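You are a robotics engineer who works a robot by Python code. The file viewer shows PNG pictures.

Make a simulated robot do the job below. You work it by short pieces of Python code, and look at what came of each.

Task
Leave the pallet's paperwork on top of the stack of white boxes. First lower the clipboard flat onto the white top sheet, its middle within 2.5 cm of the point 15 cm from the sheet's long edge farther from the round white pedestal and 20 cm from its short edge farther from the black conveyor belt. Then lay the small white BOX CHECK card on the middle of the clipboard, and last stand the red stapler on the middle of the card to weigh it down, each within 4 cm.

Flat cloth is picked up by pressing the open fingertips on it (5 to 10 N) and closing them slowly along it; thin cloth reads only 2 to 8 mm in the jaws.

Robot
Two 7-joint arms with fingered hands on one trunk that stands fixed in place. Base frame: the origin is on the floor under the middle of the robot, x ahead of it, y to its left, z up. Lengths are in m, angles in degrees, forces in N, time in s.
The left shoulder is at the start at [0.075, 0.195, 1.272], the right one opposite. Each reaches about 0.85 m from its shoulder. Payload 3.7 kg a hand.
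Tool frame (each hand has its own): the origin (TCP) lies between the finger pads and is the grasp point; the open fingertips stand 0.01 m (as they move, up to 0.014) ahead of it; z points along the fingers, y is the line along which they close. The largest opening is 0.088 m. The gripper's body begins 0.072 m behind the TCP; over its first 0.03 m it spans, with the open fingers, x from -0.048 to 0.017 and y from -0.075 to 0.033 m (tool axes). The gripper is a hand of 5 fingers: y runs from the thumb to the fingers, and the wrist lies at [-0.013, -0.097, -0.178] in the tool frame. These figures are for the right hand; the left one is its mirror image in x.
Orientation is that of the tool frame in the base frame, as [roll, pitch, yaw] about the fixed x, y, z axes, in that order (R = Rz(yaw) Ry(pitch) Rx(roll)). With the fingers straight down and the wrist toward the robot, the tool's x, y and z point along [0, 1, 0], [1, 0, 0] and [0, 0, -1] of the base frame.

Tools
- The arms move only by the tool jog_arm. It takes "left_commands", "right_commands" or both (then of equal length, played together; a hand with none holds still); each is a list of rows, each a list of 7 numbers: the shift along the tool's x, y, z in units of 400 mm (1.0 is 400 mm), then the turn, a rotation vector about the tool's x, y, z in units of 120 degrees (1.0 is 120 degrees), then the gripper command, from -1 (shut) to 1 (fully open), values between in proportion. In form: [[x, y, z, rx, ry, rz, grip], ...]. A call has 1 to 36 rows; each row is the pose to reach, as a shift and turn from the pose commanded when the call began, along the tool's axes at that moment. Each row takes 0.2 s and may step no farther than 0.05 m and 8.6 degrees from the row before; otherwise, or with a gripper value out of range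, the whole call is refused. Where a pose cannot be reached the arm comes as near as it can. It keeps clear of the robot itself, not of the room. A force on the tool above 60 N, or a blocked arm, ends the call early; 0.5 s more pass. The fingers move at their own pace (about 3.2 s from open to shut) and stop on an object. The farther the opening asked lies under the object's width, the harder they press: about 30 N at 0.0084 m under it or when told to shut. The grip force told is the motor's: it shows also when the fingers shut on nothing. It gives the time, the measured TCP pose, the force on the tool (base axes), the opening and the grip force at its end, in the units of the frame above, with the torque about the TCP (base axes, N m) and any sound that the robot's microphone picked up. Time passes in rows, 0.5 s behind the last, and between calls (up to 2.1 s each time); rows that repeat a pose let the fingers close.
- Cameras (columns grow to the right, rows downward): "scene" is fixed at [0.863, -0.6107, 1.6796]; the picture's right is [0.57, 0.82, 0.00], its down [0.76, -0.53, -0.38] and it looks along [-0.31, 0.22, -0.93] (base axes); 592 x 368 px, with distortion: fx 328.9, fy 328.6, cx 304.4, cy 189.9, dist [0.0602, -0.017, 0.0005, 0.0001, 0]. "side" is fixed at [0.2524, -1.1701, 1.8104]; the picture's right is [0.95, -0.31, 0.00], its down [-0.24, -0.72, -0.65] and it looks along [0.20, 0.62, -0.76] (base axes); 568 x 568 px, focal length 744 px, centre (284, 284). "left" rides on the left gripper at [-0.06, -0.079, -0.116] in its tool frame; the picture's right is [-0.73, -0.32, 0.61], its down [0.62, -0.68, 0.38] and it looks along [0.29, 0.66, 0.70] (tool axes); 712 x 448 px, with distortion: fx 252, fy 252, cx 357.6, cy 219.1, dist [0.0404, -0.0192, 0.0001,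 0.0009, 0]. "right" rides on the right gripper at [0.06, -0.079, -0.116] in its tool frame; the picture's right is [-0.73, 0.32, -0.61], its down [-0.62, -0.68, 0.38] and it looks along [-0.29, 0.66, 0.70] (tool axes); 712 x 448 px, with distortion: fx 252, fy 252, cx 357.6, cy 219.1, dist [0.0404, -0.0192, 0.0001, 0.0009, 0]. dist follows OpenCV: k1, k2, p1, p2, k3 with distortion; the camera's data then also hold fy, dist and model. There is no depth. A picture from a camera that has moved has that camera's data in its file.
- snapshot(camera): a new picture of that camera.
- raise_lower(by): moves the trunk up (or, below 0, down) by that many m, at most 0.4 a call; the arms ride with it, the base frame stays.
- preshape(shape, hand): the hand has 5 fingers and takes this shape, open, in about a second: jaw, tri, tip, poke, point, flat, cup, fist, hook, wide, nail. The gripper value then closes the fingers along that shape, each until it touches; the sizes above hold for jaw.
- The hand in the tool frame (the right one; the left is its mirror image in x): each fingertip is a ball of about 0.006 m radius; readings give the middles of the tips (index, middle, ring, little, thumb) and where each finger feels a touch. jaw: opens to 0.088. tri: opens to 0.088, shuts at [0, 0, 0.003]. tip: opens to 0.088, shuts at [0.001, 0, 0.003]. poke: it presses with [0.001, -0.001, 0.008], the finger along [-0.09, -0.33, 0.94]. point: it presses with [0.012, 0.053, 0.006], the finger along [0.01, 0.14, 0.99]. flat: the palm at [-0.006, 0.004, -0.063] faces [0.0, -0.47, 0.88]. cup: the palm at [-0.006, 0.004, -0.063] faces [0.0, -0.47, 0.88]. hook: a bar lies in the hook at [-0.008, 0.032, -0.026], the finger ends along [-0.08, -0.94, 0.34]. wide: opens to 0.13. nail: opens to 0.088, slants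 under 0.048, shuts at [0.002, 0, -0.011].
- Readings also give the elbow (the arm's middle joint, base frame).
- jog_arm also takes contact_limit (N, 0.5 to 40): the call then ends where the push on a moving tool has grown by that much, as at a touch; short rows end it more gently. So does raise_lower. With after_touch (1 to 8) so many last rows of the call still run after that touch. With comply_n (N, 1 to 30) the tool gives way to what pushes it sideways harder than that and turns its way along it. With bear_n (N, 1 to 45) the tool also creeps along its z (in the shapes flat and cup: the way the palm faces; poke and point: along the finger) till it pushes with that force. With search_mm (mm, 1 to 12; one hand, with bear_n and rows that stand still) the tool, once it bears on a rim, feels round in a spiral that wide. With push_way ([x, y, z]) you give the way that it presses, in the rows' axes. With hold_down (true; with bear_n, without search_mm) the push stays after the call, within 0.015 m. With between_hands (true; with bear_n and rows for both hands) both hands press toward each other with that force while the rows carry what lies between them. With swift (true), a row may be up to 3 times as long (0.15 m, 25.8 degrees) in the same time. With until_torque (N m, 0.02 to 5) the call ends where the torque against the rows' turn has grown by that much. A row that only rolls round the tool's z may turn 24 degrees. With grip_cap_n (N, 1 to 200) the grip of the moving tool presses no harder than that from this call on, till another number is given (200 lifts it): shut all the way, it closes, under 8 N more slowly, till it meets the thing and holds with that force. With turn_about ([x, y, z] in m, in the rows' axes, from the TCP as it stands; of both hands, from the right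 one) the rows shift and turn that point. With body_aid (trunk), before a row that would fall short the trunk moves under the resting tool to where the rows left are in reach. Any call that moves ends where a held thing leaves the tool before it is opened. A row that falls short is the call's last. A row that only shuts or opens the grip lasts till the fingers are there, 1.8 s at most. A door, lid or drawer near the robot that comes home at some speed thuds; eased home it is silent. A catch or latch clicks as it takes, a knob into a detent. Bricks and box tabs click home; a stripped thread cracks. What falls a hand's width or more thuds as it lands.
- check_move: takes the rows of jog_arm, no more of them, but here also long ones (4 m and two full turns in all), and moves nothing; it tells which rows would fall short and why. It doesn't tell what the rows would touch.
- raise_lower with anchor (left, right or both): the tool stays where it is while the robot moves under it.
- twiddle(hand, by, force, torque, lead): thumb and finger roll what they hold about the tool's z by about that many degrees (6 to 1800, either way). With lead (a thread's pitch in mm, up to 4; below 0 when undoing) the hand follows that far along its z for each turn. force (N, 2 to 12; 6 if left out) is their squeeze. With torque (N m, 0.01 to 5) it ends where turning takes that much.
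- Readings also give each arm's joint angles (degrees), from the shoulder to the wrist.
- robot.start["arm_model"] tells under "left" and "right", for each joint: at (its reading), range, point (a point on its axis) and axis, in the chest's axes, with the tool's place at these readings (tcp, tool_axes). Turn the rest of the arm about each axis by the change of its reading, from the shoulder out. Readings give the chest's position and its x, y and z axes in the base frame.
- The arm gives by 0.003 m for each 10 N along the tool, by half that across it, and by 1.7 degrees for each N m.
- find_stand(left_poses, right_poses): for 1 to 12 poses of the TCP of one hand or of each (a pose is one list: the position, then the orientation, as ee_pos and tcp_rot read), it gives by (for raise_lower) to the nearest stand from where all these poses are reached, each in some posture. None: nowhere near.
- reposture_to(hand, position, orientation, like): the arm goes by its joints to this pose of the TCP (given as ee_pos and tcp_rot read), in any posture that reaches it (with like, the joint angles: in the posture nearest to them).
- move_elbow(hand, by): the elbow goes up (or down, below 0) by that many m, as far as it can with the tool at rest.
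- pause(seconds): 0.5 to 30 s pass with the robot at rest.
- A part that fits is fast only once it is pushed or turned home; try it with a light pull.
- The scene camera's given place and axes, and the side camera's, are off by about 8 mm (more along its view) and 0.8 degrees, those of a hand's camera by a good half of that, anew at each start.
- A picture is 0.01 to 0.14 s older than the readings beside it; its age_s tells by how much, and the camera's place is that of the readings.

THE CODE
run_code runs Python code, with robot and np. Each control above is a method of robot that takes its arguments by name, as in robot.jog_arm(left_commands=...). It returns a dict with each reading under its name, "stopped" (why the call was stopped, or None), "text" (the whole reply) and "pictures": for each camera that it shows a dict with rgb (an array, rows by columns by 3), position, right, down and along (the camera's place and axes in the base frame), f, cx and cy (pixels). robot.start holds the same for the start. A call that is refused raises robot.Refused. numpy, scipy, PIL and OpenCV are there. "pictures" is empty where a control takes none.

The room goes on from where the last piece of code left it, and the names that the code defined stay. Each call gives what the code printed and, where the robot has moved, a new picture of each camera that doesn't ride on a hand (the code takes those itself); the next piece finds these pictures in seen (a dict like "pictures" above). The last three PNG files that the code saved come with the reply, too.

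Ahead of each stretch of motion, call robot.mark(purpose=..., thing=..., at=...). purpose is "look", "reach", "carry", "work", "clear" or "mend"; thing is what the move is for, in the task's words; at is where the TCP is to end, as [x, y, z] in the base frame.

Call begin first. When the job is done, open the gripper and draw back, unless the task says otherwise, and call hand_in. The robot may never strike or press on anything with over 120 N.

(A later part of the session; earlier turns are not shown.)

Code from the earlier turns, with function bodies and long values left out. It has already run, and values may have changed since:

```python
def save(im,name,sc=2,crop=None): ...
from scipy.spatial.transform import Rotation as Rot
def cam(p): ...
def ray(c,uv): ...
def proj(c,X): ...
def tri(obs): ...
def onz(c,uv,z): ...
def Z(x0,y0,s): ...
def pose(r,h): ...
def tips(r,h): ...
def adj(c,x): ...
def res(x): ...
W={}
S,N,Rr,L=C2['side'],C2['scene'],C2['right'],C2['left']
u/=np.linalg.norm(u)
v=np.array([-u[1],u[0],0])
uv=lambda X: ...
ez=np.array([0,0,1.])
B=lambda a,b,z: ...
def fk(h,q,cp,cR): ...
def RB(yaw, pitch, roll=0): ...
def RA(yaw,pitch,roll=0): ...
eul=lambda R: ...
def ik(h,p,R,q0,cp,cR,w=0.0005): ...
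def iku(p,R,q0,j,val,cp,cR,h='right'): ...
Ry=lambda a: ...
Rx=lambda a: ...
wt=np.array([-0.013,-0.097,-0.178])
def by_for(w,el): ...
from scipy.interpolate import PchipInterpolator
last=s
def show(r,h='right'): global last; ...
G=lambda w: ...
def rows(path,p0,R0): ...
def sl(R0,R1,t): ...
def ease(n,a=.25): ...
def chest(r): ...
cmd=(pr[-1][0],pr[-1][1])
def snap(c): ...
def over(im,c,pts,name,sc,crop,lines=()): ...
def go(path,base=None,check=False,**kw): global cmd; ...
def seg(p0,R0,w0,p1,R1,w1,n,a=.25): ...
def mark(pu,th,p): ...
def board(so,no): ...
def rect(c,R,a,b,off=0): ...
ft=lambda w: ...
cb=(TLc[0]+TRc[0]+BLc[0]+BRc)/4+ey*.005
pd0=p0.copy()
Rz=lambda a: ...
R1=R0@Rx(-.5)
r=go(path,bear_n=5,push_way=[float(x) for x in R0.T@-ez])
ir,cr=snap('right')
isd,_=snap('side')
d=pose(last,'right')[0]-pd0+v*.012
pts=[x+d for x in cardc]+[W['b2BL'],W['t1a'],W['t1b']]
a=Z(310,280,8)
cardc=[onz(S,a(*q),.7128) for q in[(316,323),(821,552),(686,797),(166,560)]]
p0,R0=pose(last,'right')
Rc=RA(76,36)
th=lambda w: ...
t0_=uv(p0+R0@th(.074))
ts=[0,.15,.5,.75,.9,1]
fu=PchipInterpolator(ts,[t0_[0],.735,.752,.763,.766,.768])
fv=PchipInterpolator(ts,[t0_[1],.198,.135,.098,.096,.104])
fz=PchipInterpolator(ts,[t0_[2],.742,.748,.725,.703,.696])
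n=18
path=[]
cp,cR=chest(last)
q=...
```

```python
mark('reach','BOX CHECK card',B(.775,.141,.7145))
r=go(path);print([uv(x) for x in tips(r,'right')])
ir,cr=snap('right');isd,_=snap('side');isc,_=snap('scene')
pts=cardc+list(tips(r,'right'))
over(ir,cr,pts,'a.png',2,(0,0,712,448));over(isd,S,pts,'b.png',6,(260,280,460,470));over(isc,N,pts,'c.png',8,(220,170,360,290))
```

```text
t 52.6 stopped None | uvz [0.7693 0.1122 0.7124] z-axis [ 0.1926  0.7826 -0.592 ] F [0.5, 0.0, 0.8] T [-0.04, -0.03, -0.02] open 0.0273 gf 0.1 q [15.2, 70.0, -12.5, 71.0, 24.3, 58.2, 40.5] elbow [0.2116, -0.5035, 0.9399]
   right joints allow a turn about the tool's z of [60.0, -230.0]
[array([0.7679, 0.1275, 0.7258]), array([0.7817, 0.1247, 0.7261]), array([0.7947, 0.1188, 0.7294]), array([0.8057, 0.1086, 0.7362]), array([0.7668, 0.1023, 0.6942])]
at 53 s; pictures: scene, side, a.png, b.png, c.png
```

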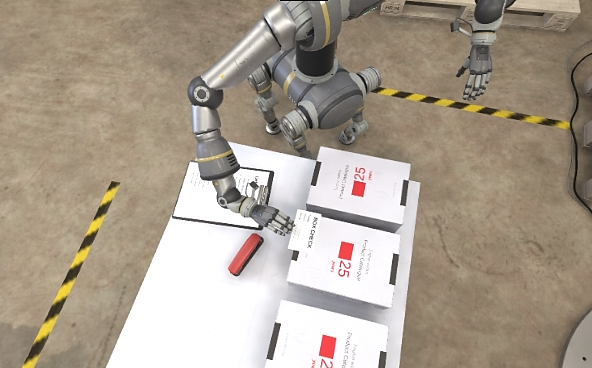

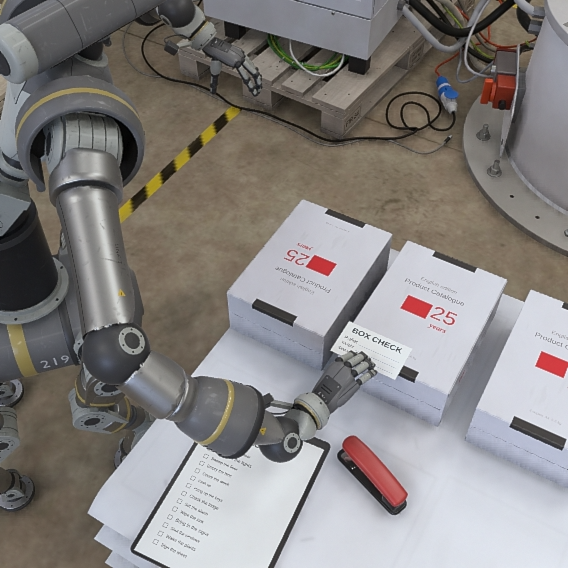

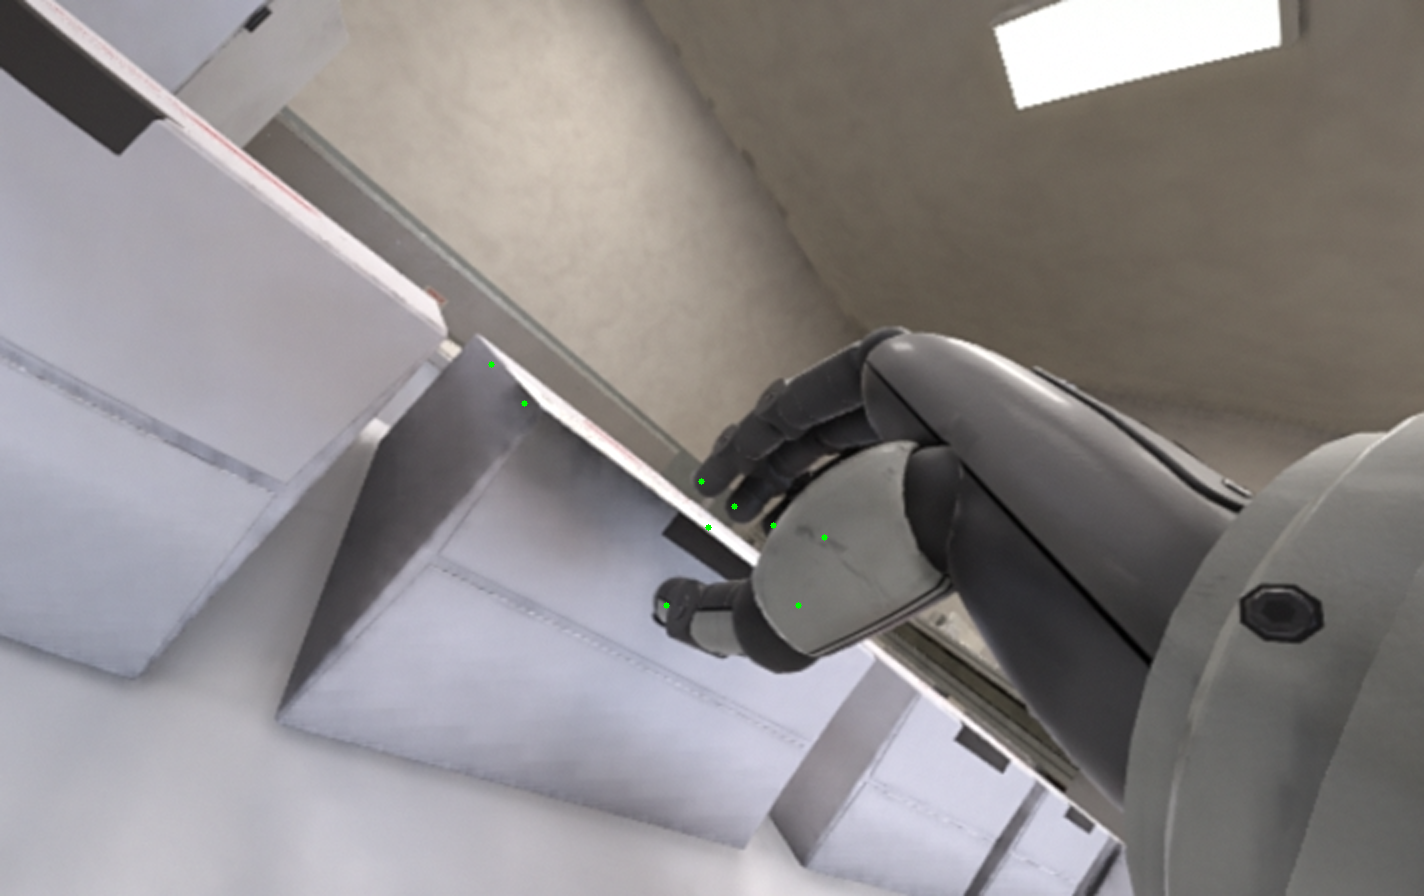

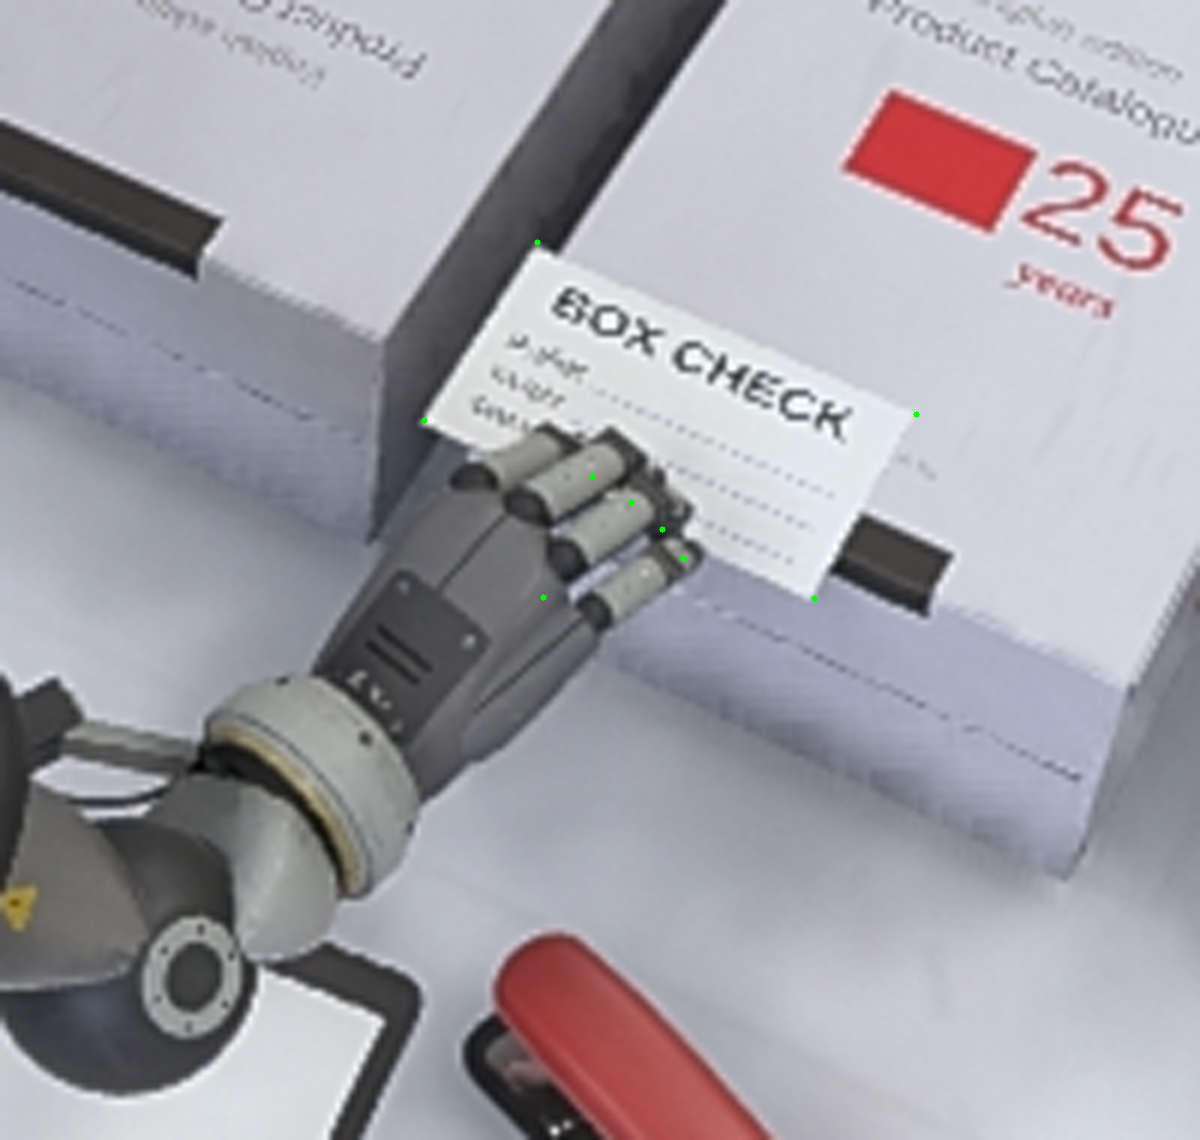

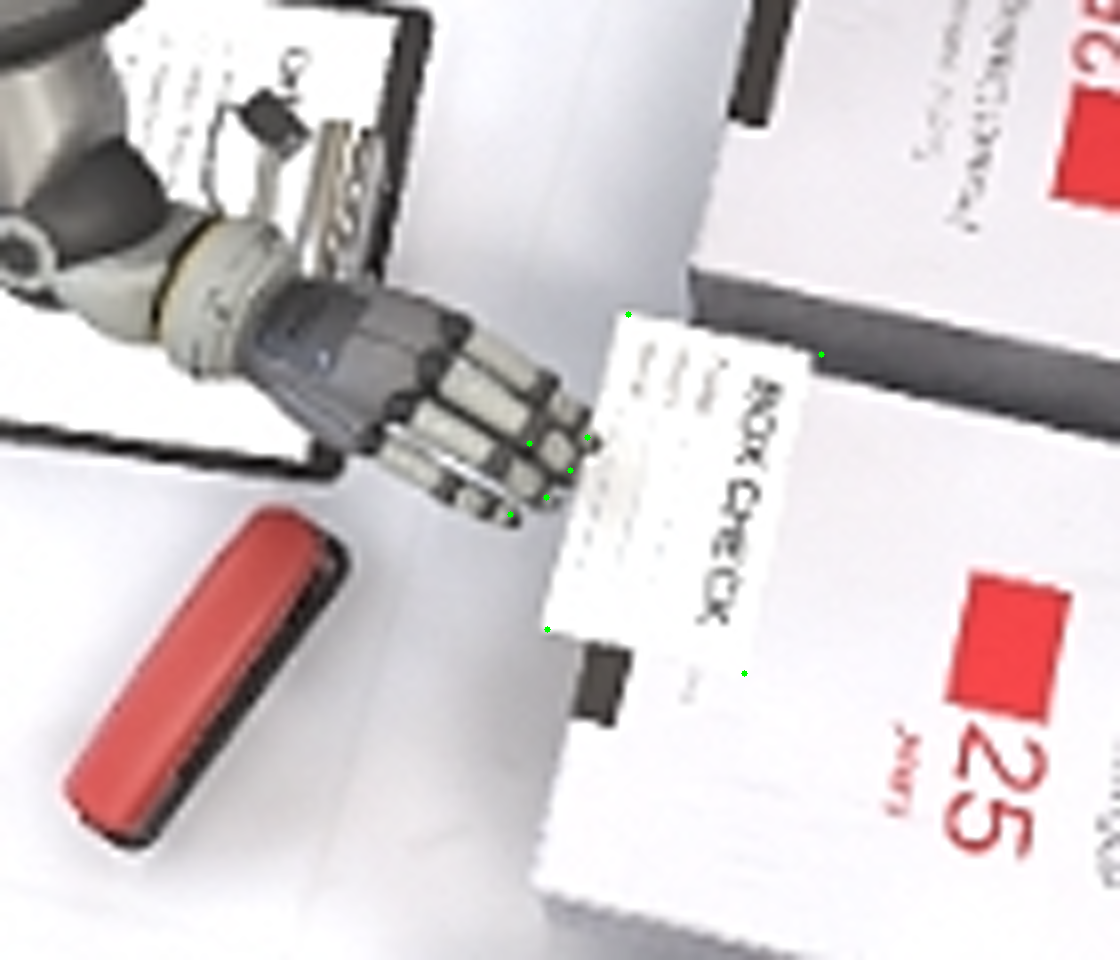

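```python
p0,R0=pose(last,'right');pc=B(.774,.1415,.7165)
path=seg(p0,R0,.027,pc,Rc,.018,6)
r=go(path,contact_limit=3)
if not r['stopped']:
    r=go([(pc,Rc,0)]*2,base=cmd,grip_cap_n=10);print(r['right_fingertips'],[uv(x) for x in tips(r,'right')])
ir,cr=snap('right');isd,_=snap('side');isc,_=snap('scene')
pts=cardc+list(tips(r,'right'))
over(ir,cr,pts,'a.png',4,(200,130,480,360));over(isd,S,pts,'b.png',6,(260,280,460,470));over(isc,N,pts,'c.png',8,(220,170,360,290))
```

```text
t 54.4 stopped None | uvz [0.7744 0.1417 0.7163] z-axis [ 0.1969  0.7826 -0.5906] F [-0.4, -0.4, -0.4] T [0.01, 0.03, 0.0] open 0.0195 gf 0.0 q [20.1, 68.8, -14.2, 72.9, 22.4, 53.7, 40.9] elbow [0.2193, -0.4997, 0.93]
   right joints allow a turn about the tool's z of [230.0, -230.0]
t 56.3 stopped None | uvz [0.773  0.1403 0.717 ] z-axis [ 0.1996  0.7851 -0.5864] F [-0.9, 0.6, 2.9] T [-0.01, -0.26, 0.06] open 0.0022 gf 10.6 q [20.0, 68.7, -14.0, 72.8, 22.4, 54.0, 40.6] elbow [0.2176, -0.5028, 0.9307]
   left_mean force [-0.13, 0.1, 0.02]
   right_mean force [-0.04, 0.05, 0.69]
   right_touch [[0.0048, -0.0006, 0.0054], [-0.0085, 0.0039, 0.0104], [-0.025, 0.0001, 0.0055], None, [0.0013, -0.0085, -0.0079]]
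   right joints allow a turn about the tool's z of [230.0, -230.0]
[[0.0041, 0.004, 0.002], [-0.0095, 0.0049, 0.0033], [-0.023, 0.0021, 0.0014], [-0.0363, 0.0022, -0.0095], [0.0007, -0.0094, 0.0014]] [array([0.77  , 0.1451, 0.719 ]), array([0.7836, 0.1434, 0.7191]), array([0.7959, 0.137 , 0.718 ]), array([0.8067, 0.1253, 0.7246]), array([0.7714, 0.1362, 0.7086])]
at 56 s; pictures: scene, side, a.png, b.png, c.png
```

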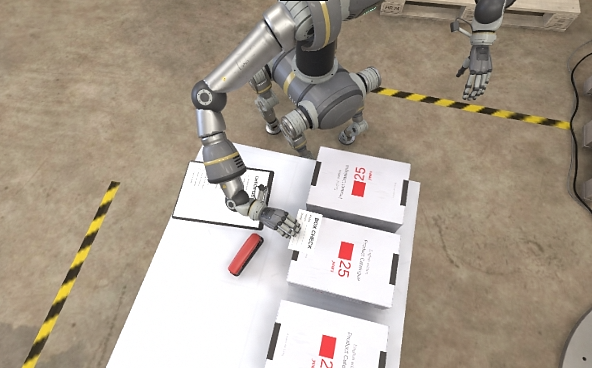

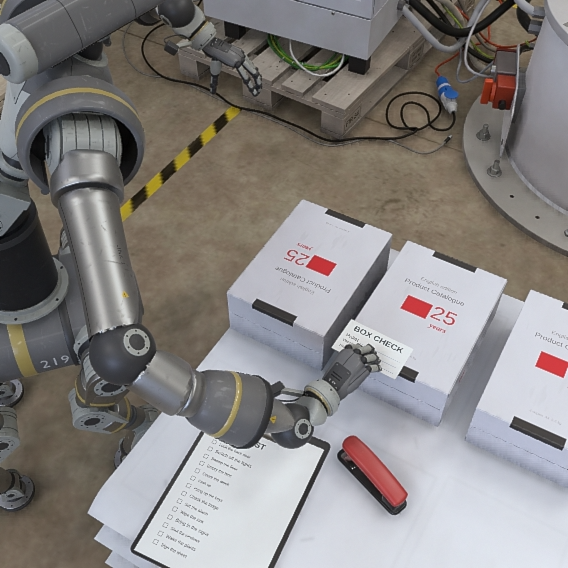

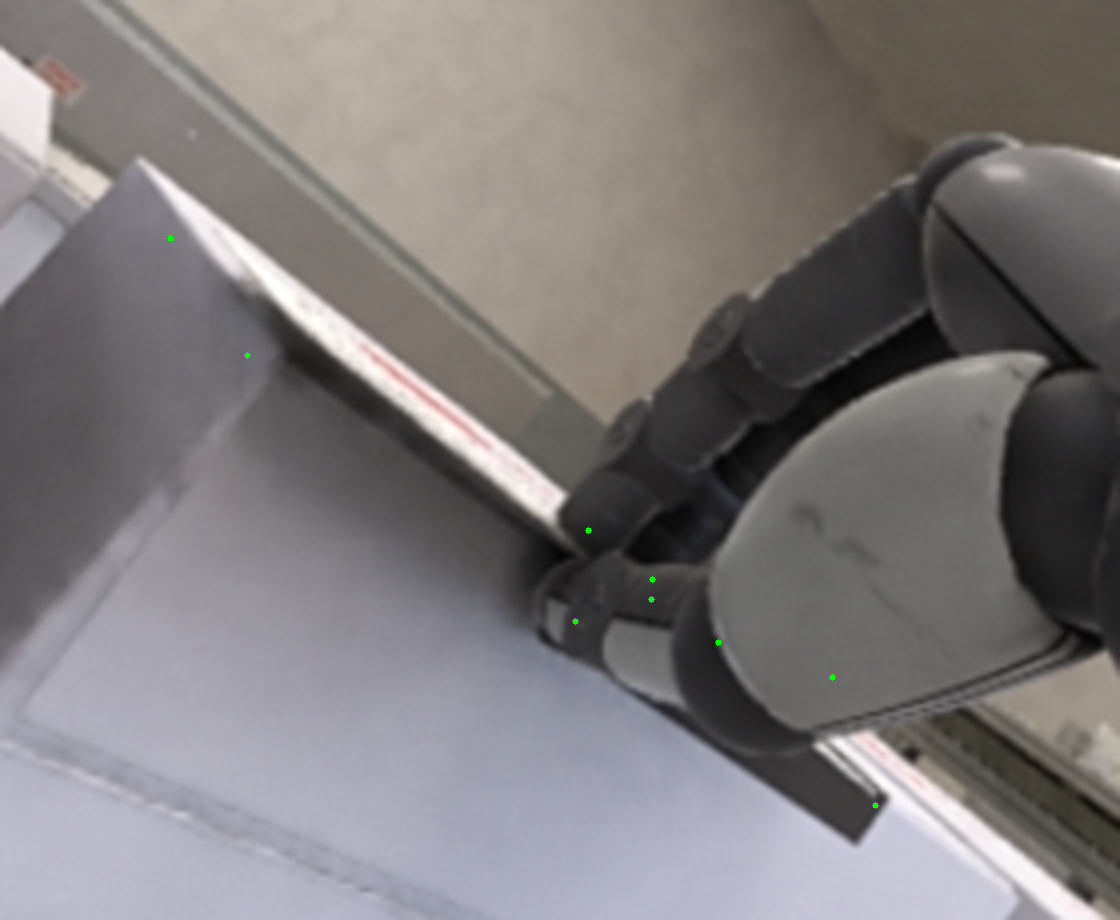

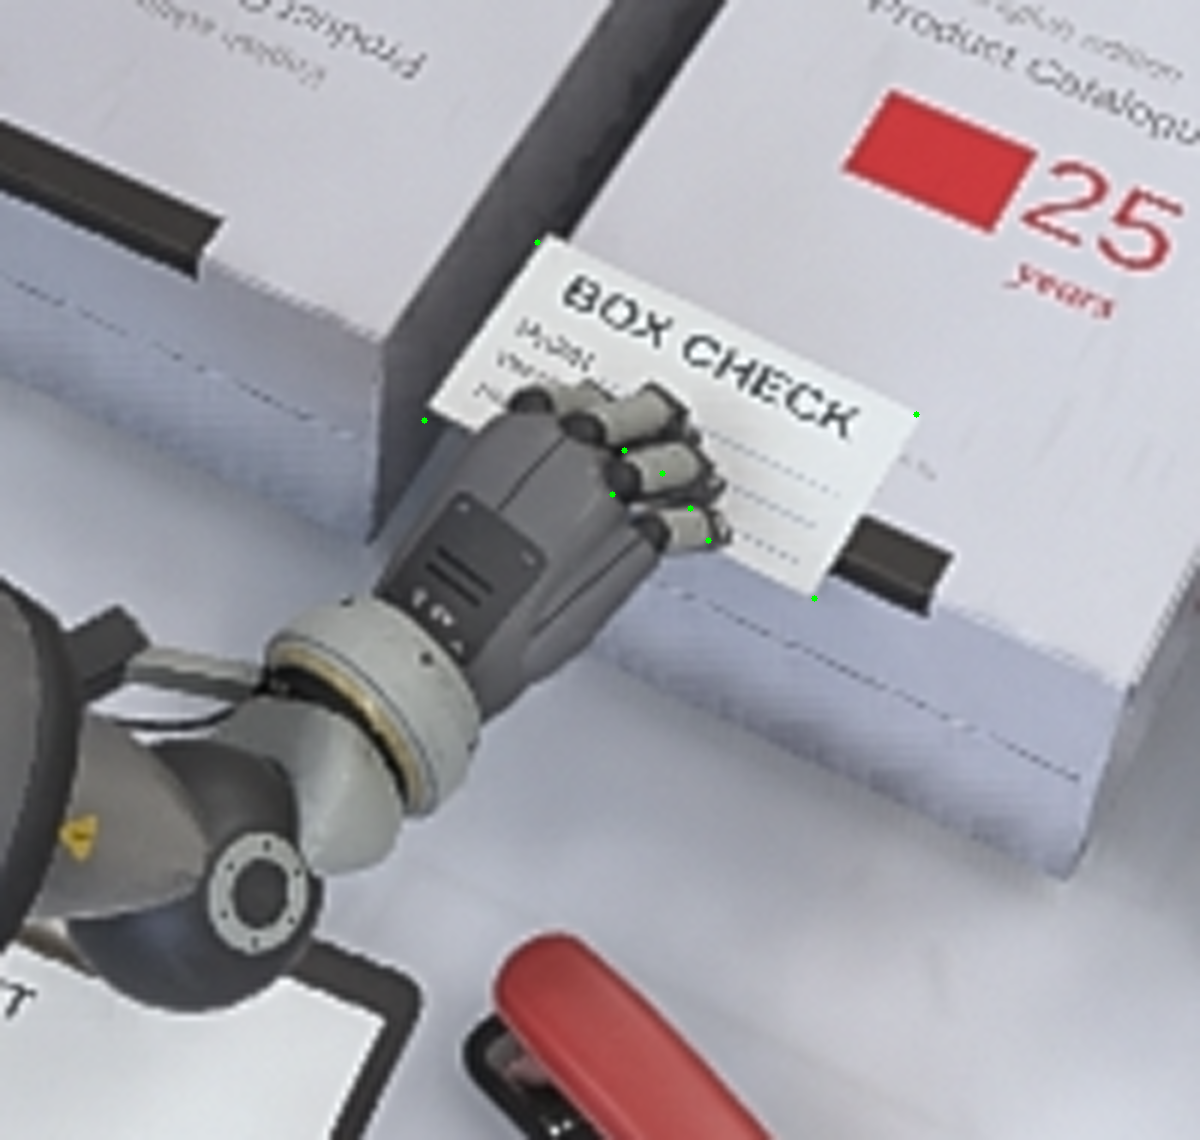

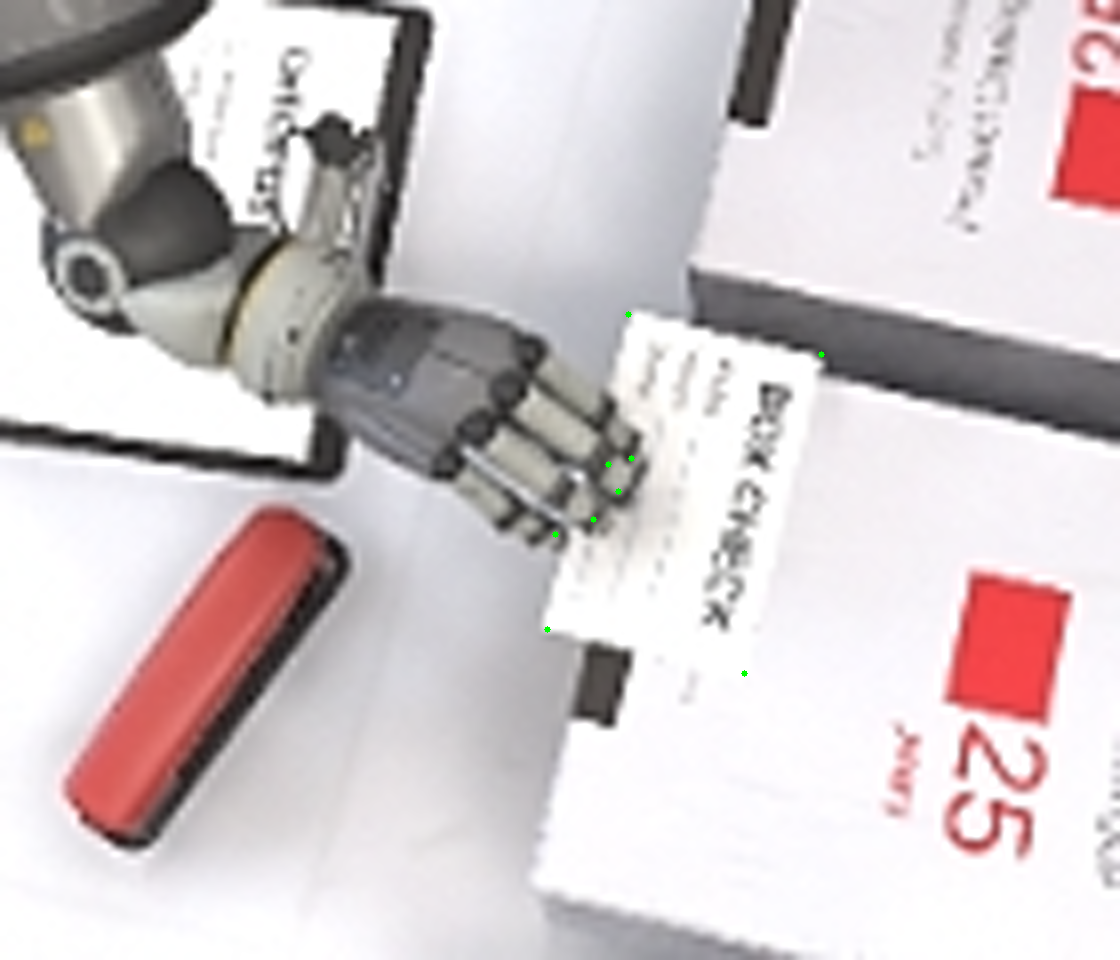

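```python
mark('carry','BOX CHECK card',B(.66,-.152,.63))
path=[(pc+ez*.06*t+v*.012*t*t,Rc,0) for t in ease(10)]
r=go(path,base=cmd);print(r['right_fingertips'])
ir,cr=snap('right');isd,_=snap('side');isc,_=snap('scene')
pts=list(tips(r,'right'))
over(ir,cr,pts,'a.png',4,(200,130,480,360));over(isd,S,pts,'b.png',8,(300,280,440,410));over(isc,N,pts,'c.png',12,(260,180,350,270))
```

```text
t 58.8 stopped None | uvz [0.7747 0.1541 0.7763] z-axis [ 0.1969  0.7826 -0.5906] F [0.1, -0.1, 0.3] T [0.01, 0.0, -0.02] open 0.0 gf 10.5 q [4.1, 77.6, -0.3, 84.0, 32.4, 48.8, 37.9] elbow [0.2156, -0.5222, 0.9864]
   right_touch [[0.0061, 0.001, 0.0028], [-0.0076, -0.0035, 0.0021], [-0.0222, -0.0062, -0.0016], None, [-0.0002, -0.0009, 0.002]]
   right joints allow a turn about the tool's z of [220.0, -240.0]
[[0.0045, 0.0039, 0.0031], [-0.0095, 0.0016, 0.0024], [-0.0237, -0.0014, -0.0009], [-0.0363, 0.0011, -0.0107], [0.0005, -0.0045, 0.0019]]
at 59 s; pictures: scene, side, a.png, b.png, c.png
```

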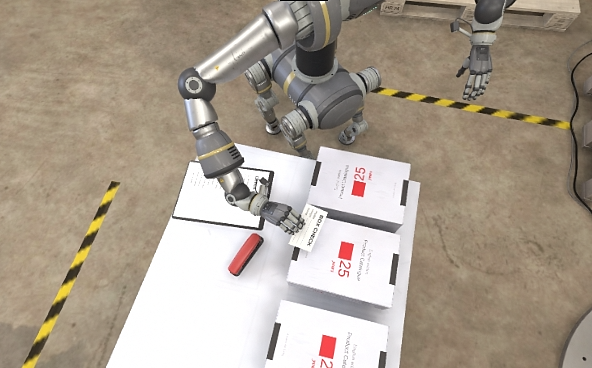

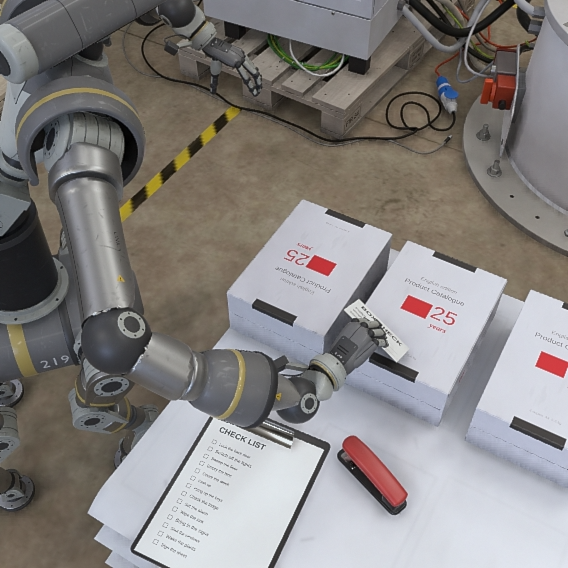

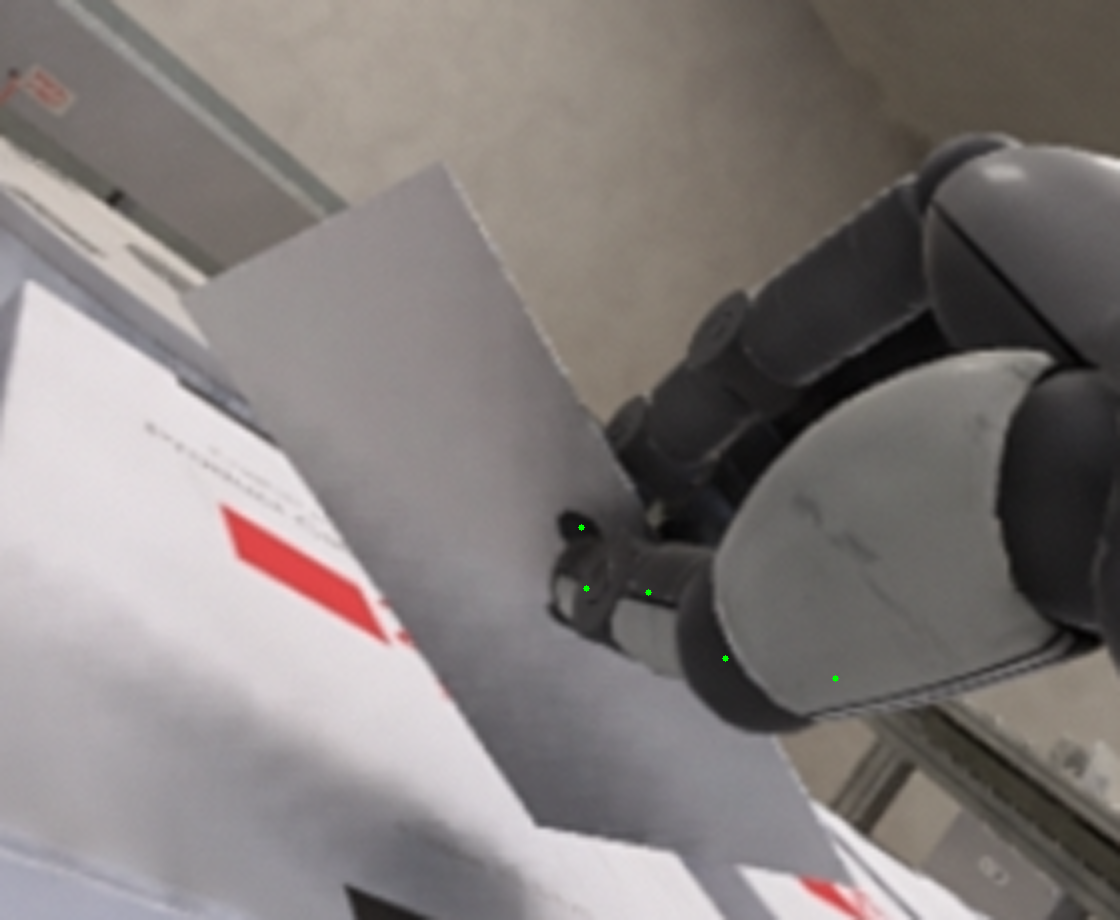

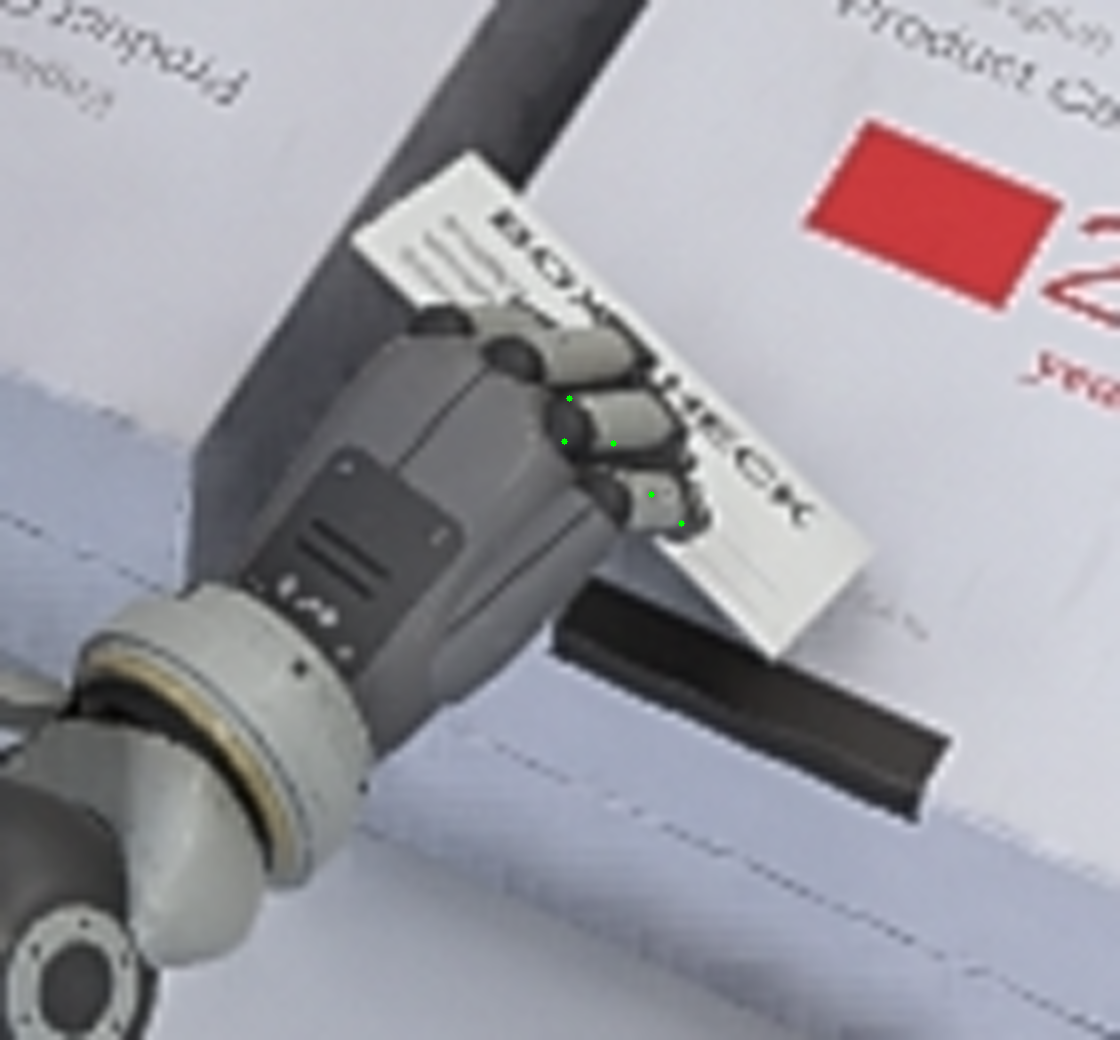

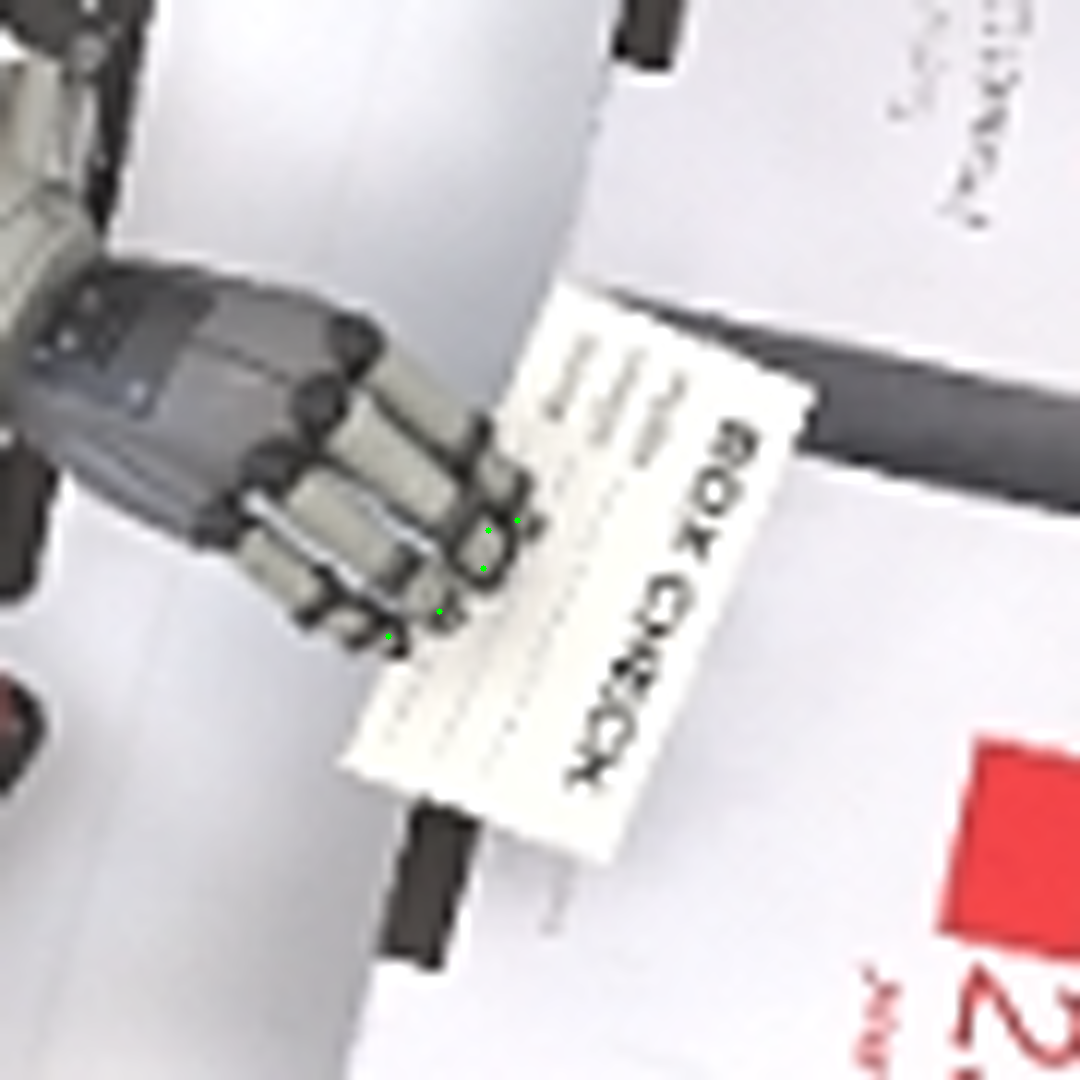

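```python
a=Z(300,280,8);b=Z(260,180,12);h=Z(200,130,4)
O=[((471,149),(818,388),(182,297)),((877,548),(606,866),(536,826)),((774,659),(338,762),None),((350,240),(567,277),(443,160))]
p,R=pose(last,'right');CT=[]
for i,j,k in O:
    X,e=tri([(S,a(*i)),(N,b(*j))]+([(cr,h(*k))] if k else []));CT.append(R.T@(X-p));print(uv(X),CT[-1],e)
CT=np.array(CT);cc=CT.mean(0)
ex=CT[1]+CT[2]-CT[0]-CT[3];ex/=np.linalg.norm(ex);ey=CT[0]+CT[1]-CT[2]-CT[3];ey-=ex*(ex@ey);ey/=np.linalg.norm(ey);Rct=np.array([ex,ey,np.cross(ex,ey)]).T;print(cc,Rct)
def cardpose(yaw,tilt,zf,roll=0):
    d=np.cos(np.radians(yaw))*u+np.sin(np.radians(yaw))*v
    ey=d*np.cos(np.radians(tilt))-ez*np.sin(np.radians(tilt));ex=np.cross(d,ez);Rw=np.array([ex,ey,np.cross(ex,ey)]).T
    far=B(.681,-.152,zf)+d*.040;c=far-ey*.038;R=Rw@Rct.T;return c-R@cc,R
cp,cR=chest(last)
for yaw in (5,35,65,95):
  for tilt in (30,40):
    p1,R1=cardpose(yaw,tilt,.608);q,e=ik('right',p1,R1,np.array(last['right_joint angles']),cp,cR)
    print(yaw,tilt,uv(p1),uv(R1[:,2]),'wrist',uv(p1+R1@wt),'cam',uv(p1+R1@[.06,-.079,-.116]),'thumbIP',(p1+R1@[0,-.017,-.009])[2].round(3),np.round(q),round(e,3))
```

```text
[0.7187 0.2218 0.765 ] [0.0708 0.0219 0.0486] [array([ 0.5, -0. ]), array([-0.3,  0.2]), array([-1.8, -1.5])]
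[0.8352 0.1974 0.7222] [-0.048  -0.0103  0.0778] [array([ 0.3, -0.2]), array([ 0.1, -0.3]), array([0.4, 1.1])]
[0.8351 0.1312 0.7612] [-0.064  -0.0168  0.0029] [array([-0.1, -0. ]), array([-0.,  0.])]
[0.7187 0.1576 0.8026] [ 0.0552  0.0154 -0.0238] [array([ 0.5, -0.4]), array([-0.6,  0.3]), array([-3.2, -2.1])]
[0.0035 0.0025 0.0264] [[-0.9414  0.2055 -0.2675]
 [-0.255   0.0854  0.9632]
 [ 0.2208  0.9749 -0.028 ]]
5 30 [ 0.6645 -0.1515  0.6397] [ 0.8464 -0.1476 -0.5117] wrist [ 0.4628 -0.1668  0.6583] cam [ 0.5221 -0.1018  0.6164] thumbIP 0.631 [-10.  10.  37.  93.  43.  33. -24.] 0.002
5 40 [ 0.6708 -0.151   0.649 ] [ 0.7453 -0.1564 -0.6481] wrist [ 0.4754 -0.1657  0.7025] cam [ 0.5265 -0.1014  0.65  ] thumbIP 0.643 [-30.  39.  18. 102.  96.  51. -49.] 0.002
35 30 [ 0.6665 -0.1598  0.6397] [ 0.8068  0.2954 -0.5117] wrist [ 0.4995 -0.2739  0.6583] cam [ 0.5183 -0.188   0.6164] thumbIP 0.631 [-21.  37.  21.  73.  36.  62.   2.] 0.0
35 40 [ 0.6717 -0.1562  0.649 ] [ 0.7237  0.2372 -0.6481] wrist [ 0.5098 -0.2667  0.7025] cam [ 0.5219 -0.1855  0.65  ] thumbIP 0.643 [-28.  37.  28.  83.  33.  47.   5.] 0.001
65 30 [ 0.6723 -0.166   0.6397] [ 0.551   0.6592 -0.5117] wrist [ 0.5848 -0.3484  0.6583] cam [ 0.5581 -0.2645  0.6164] thumbIP 0.631 [-1. 53. -4. 34. 25. 98. 20.] 0.002
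65 40 [ 0.675  -0.1603  0.649 ] [ 0.5081  0.5673 -0.6481] wrist [ 0.5901 -0.3369  0.7025] cam [ 0.5599 -0.2605  0.65  ] thumbIP 0.643 [-20.  58.   5.  54.  27.  82.  16.] 0.0
95 30 [ 0.6805 -0.1685  0.6397] [ 0.1476  0.8464 -0.5117] wrist [ 0.6958 -0.3702  0.6583] cam [ 0.6308 -0.3109  0.6164] thumbIP 0.631 [ 13.  58.  -9.  20.   1. 113.  24.] 0.451
95 40 [ 0.68   -0.1622  0.649 ] [ 0.1564  0.7453 -0.6481] wrist [ 0.6947 -0.3576  0.7025] cam [ 0.6304 -0.3065  0.65  ] thumbIP 0.643 [ 17.  61. -18.  17.   1. 113.  22.] 0.189
at 59 s; pictures: none, as the robot has not moved
```

```python
p0,R0=cmd;p1,R1=cardpose(5.5,40,.617);a0=uv(p0);a1=uv(p1)
fz=PchipInterpolator([0,.15,.45,.8,1],[a0[2],.787,.775,.705,a1[2]]);fs=PchipInterpolator([0,.45,.8,1],[0,.55,.94,1])
path=[]
for t in ease(22,.2):
    k=float(fs(t));path.append((B(a0[0]+(a1[0]-a0[0])*k,a0[1]+(a1[1]-a0[1])*k,float(fz(t))),sl(R0,R1,k),0))
txt=robot.check_move(right_commands=rows(path,*cmd))['text'];print(txt)
if txt.startswith('every'):
    mark('carry','BOX CHECK card',B(.66,-.152,.622))
    r=go(path,base=cmd)
    ir,cr=snap('right');isd,_=snap('side');isc,_=snap('scene');p,R=pose(r,'right');pts=list(p+CT@R.T)+[cb]
    over(ir,cr,pts,'a.png',2,(0,0,712,448));over(isd,S,pts,'b.png',4,(60,340,400,568));over(isc,N,pts,'c.png',7,(140,110,300,280))
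```

```text
every row is in reach
right fingertips at the last pose, as now bent (base frame): [[0.341, -0.602, 0.657], [0.329, -0.611, 0.661], [0.317, -0.617, 0.665], [0.308, -0.621, 0.677], [0.332, -0.602, 0.653]]
t 63.4 stopped None | uvz [ 0.6715 -0.1513  0.6587] z-axis [ 0.7449 -0.1504 -0.65  ] F [0.0, 0.6, 0.0] T [0.03, -0.01, 0.0] open 0.0 gf 10.0 q [-7.4, 4.2, 48.5, 103.2, 15.5, 9.8, 0.4] elbow [0.0091, -0.2422, 0.817]
   right_touch [[0.0052, 0.0007, 0.0021], [-0.009, -0.0021, 0.0028], [-0.0208, -0.005, 0.0007], None, [-0.0012, -0.0011, 0.0014]]
   right joints allow a turn about the tool's z of [360.0, -100.0]
at 63 s; pictures: scene, side, a.png, b.png, c.png
```

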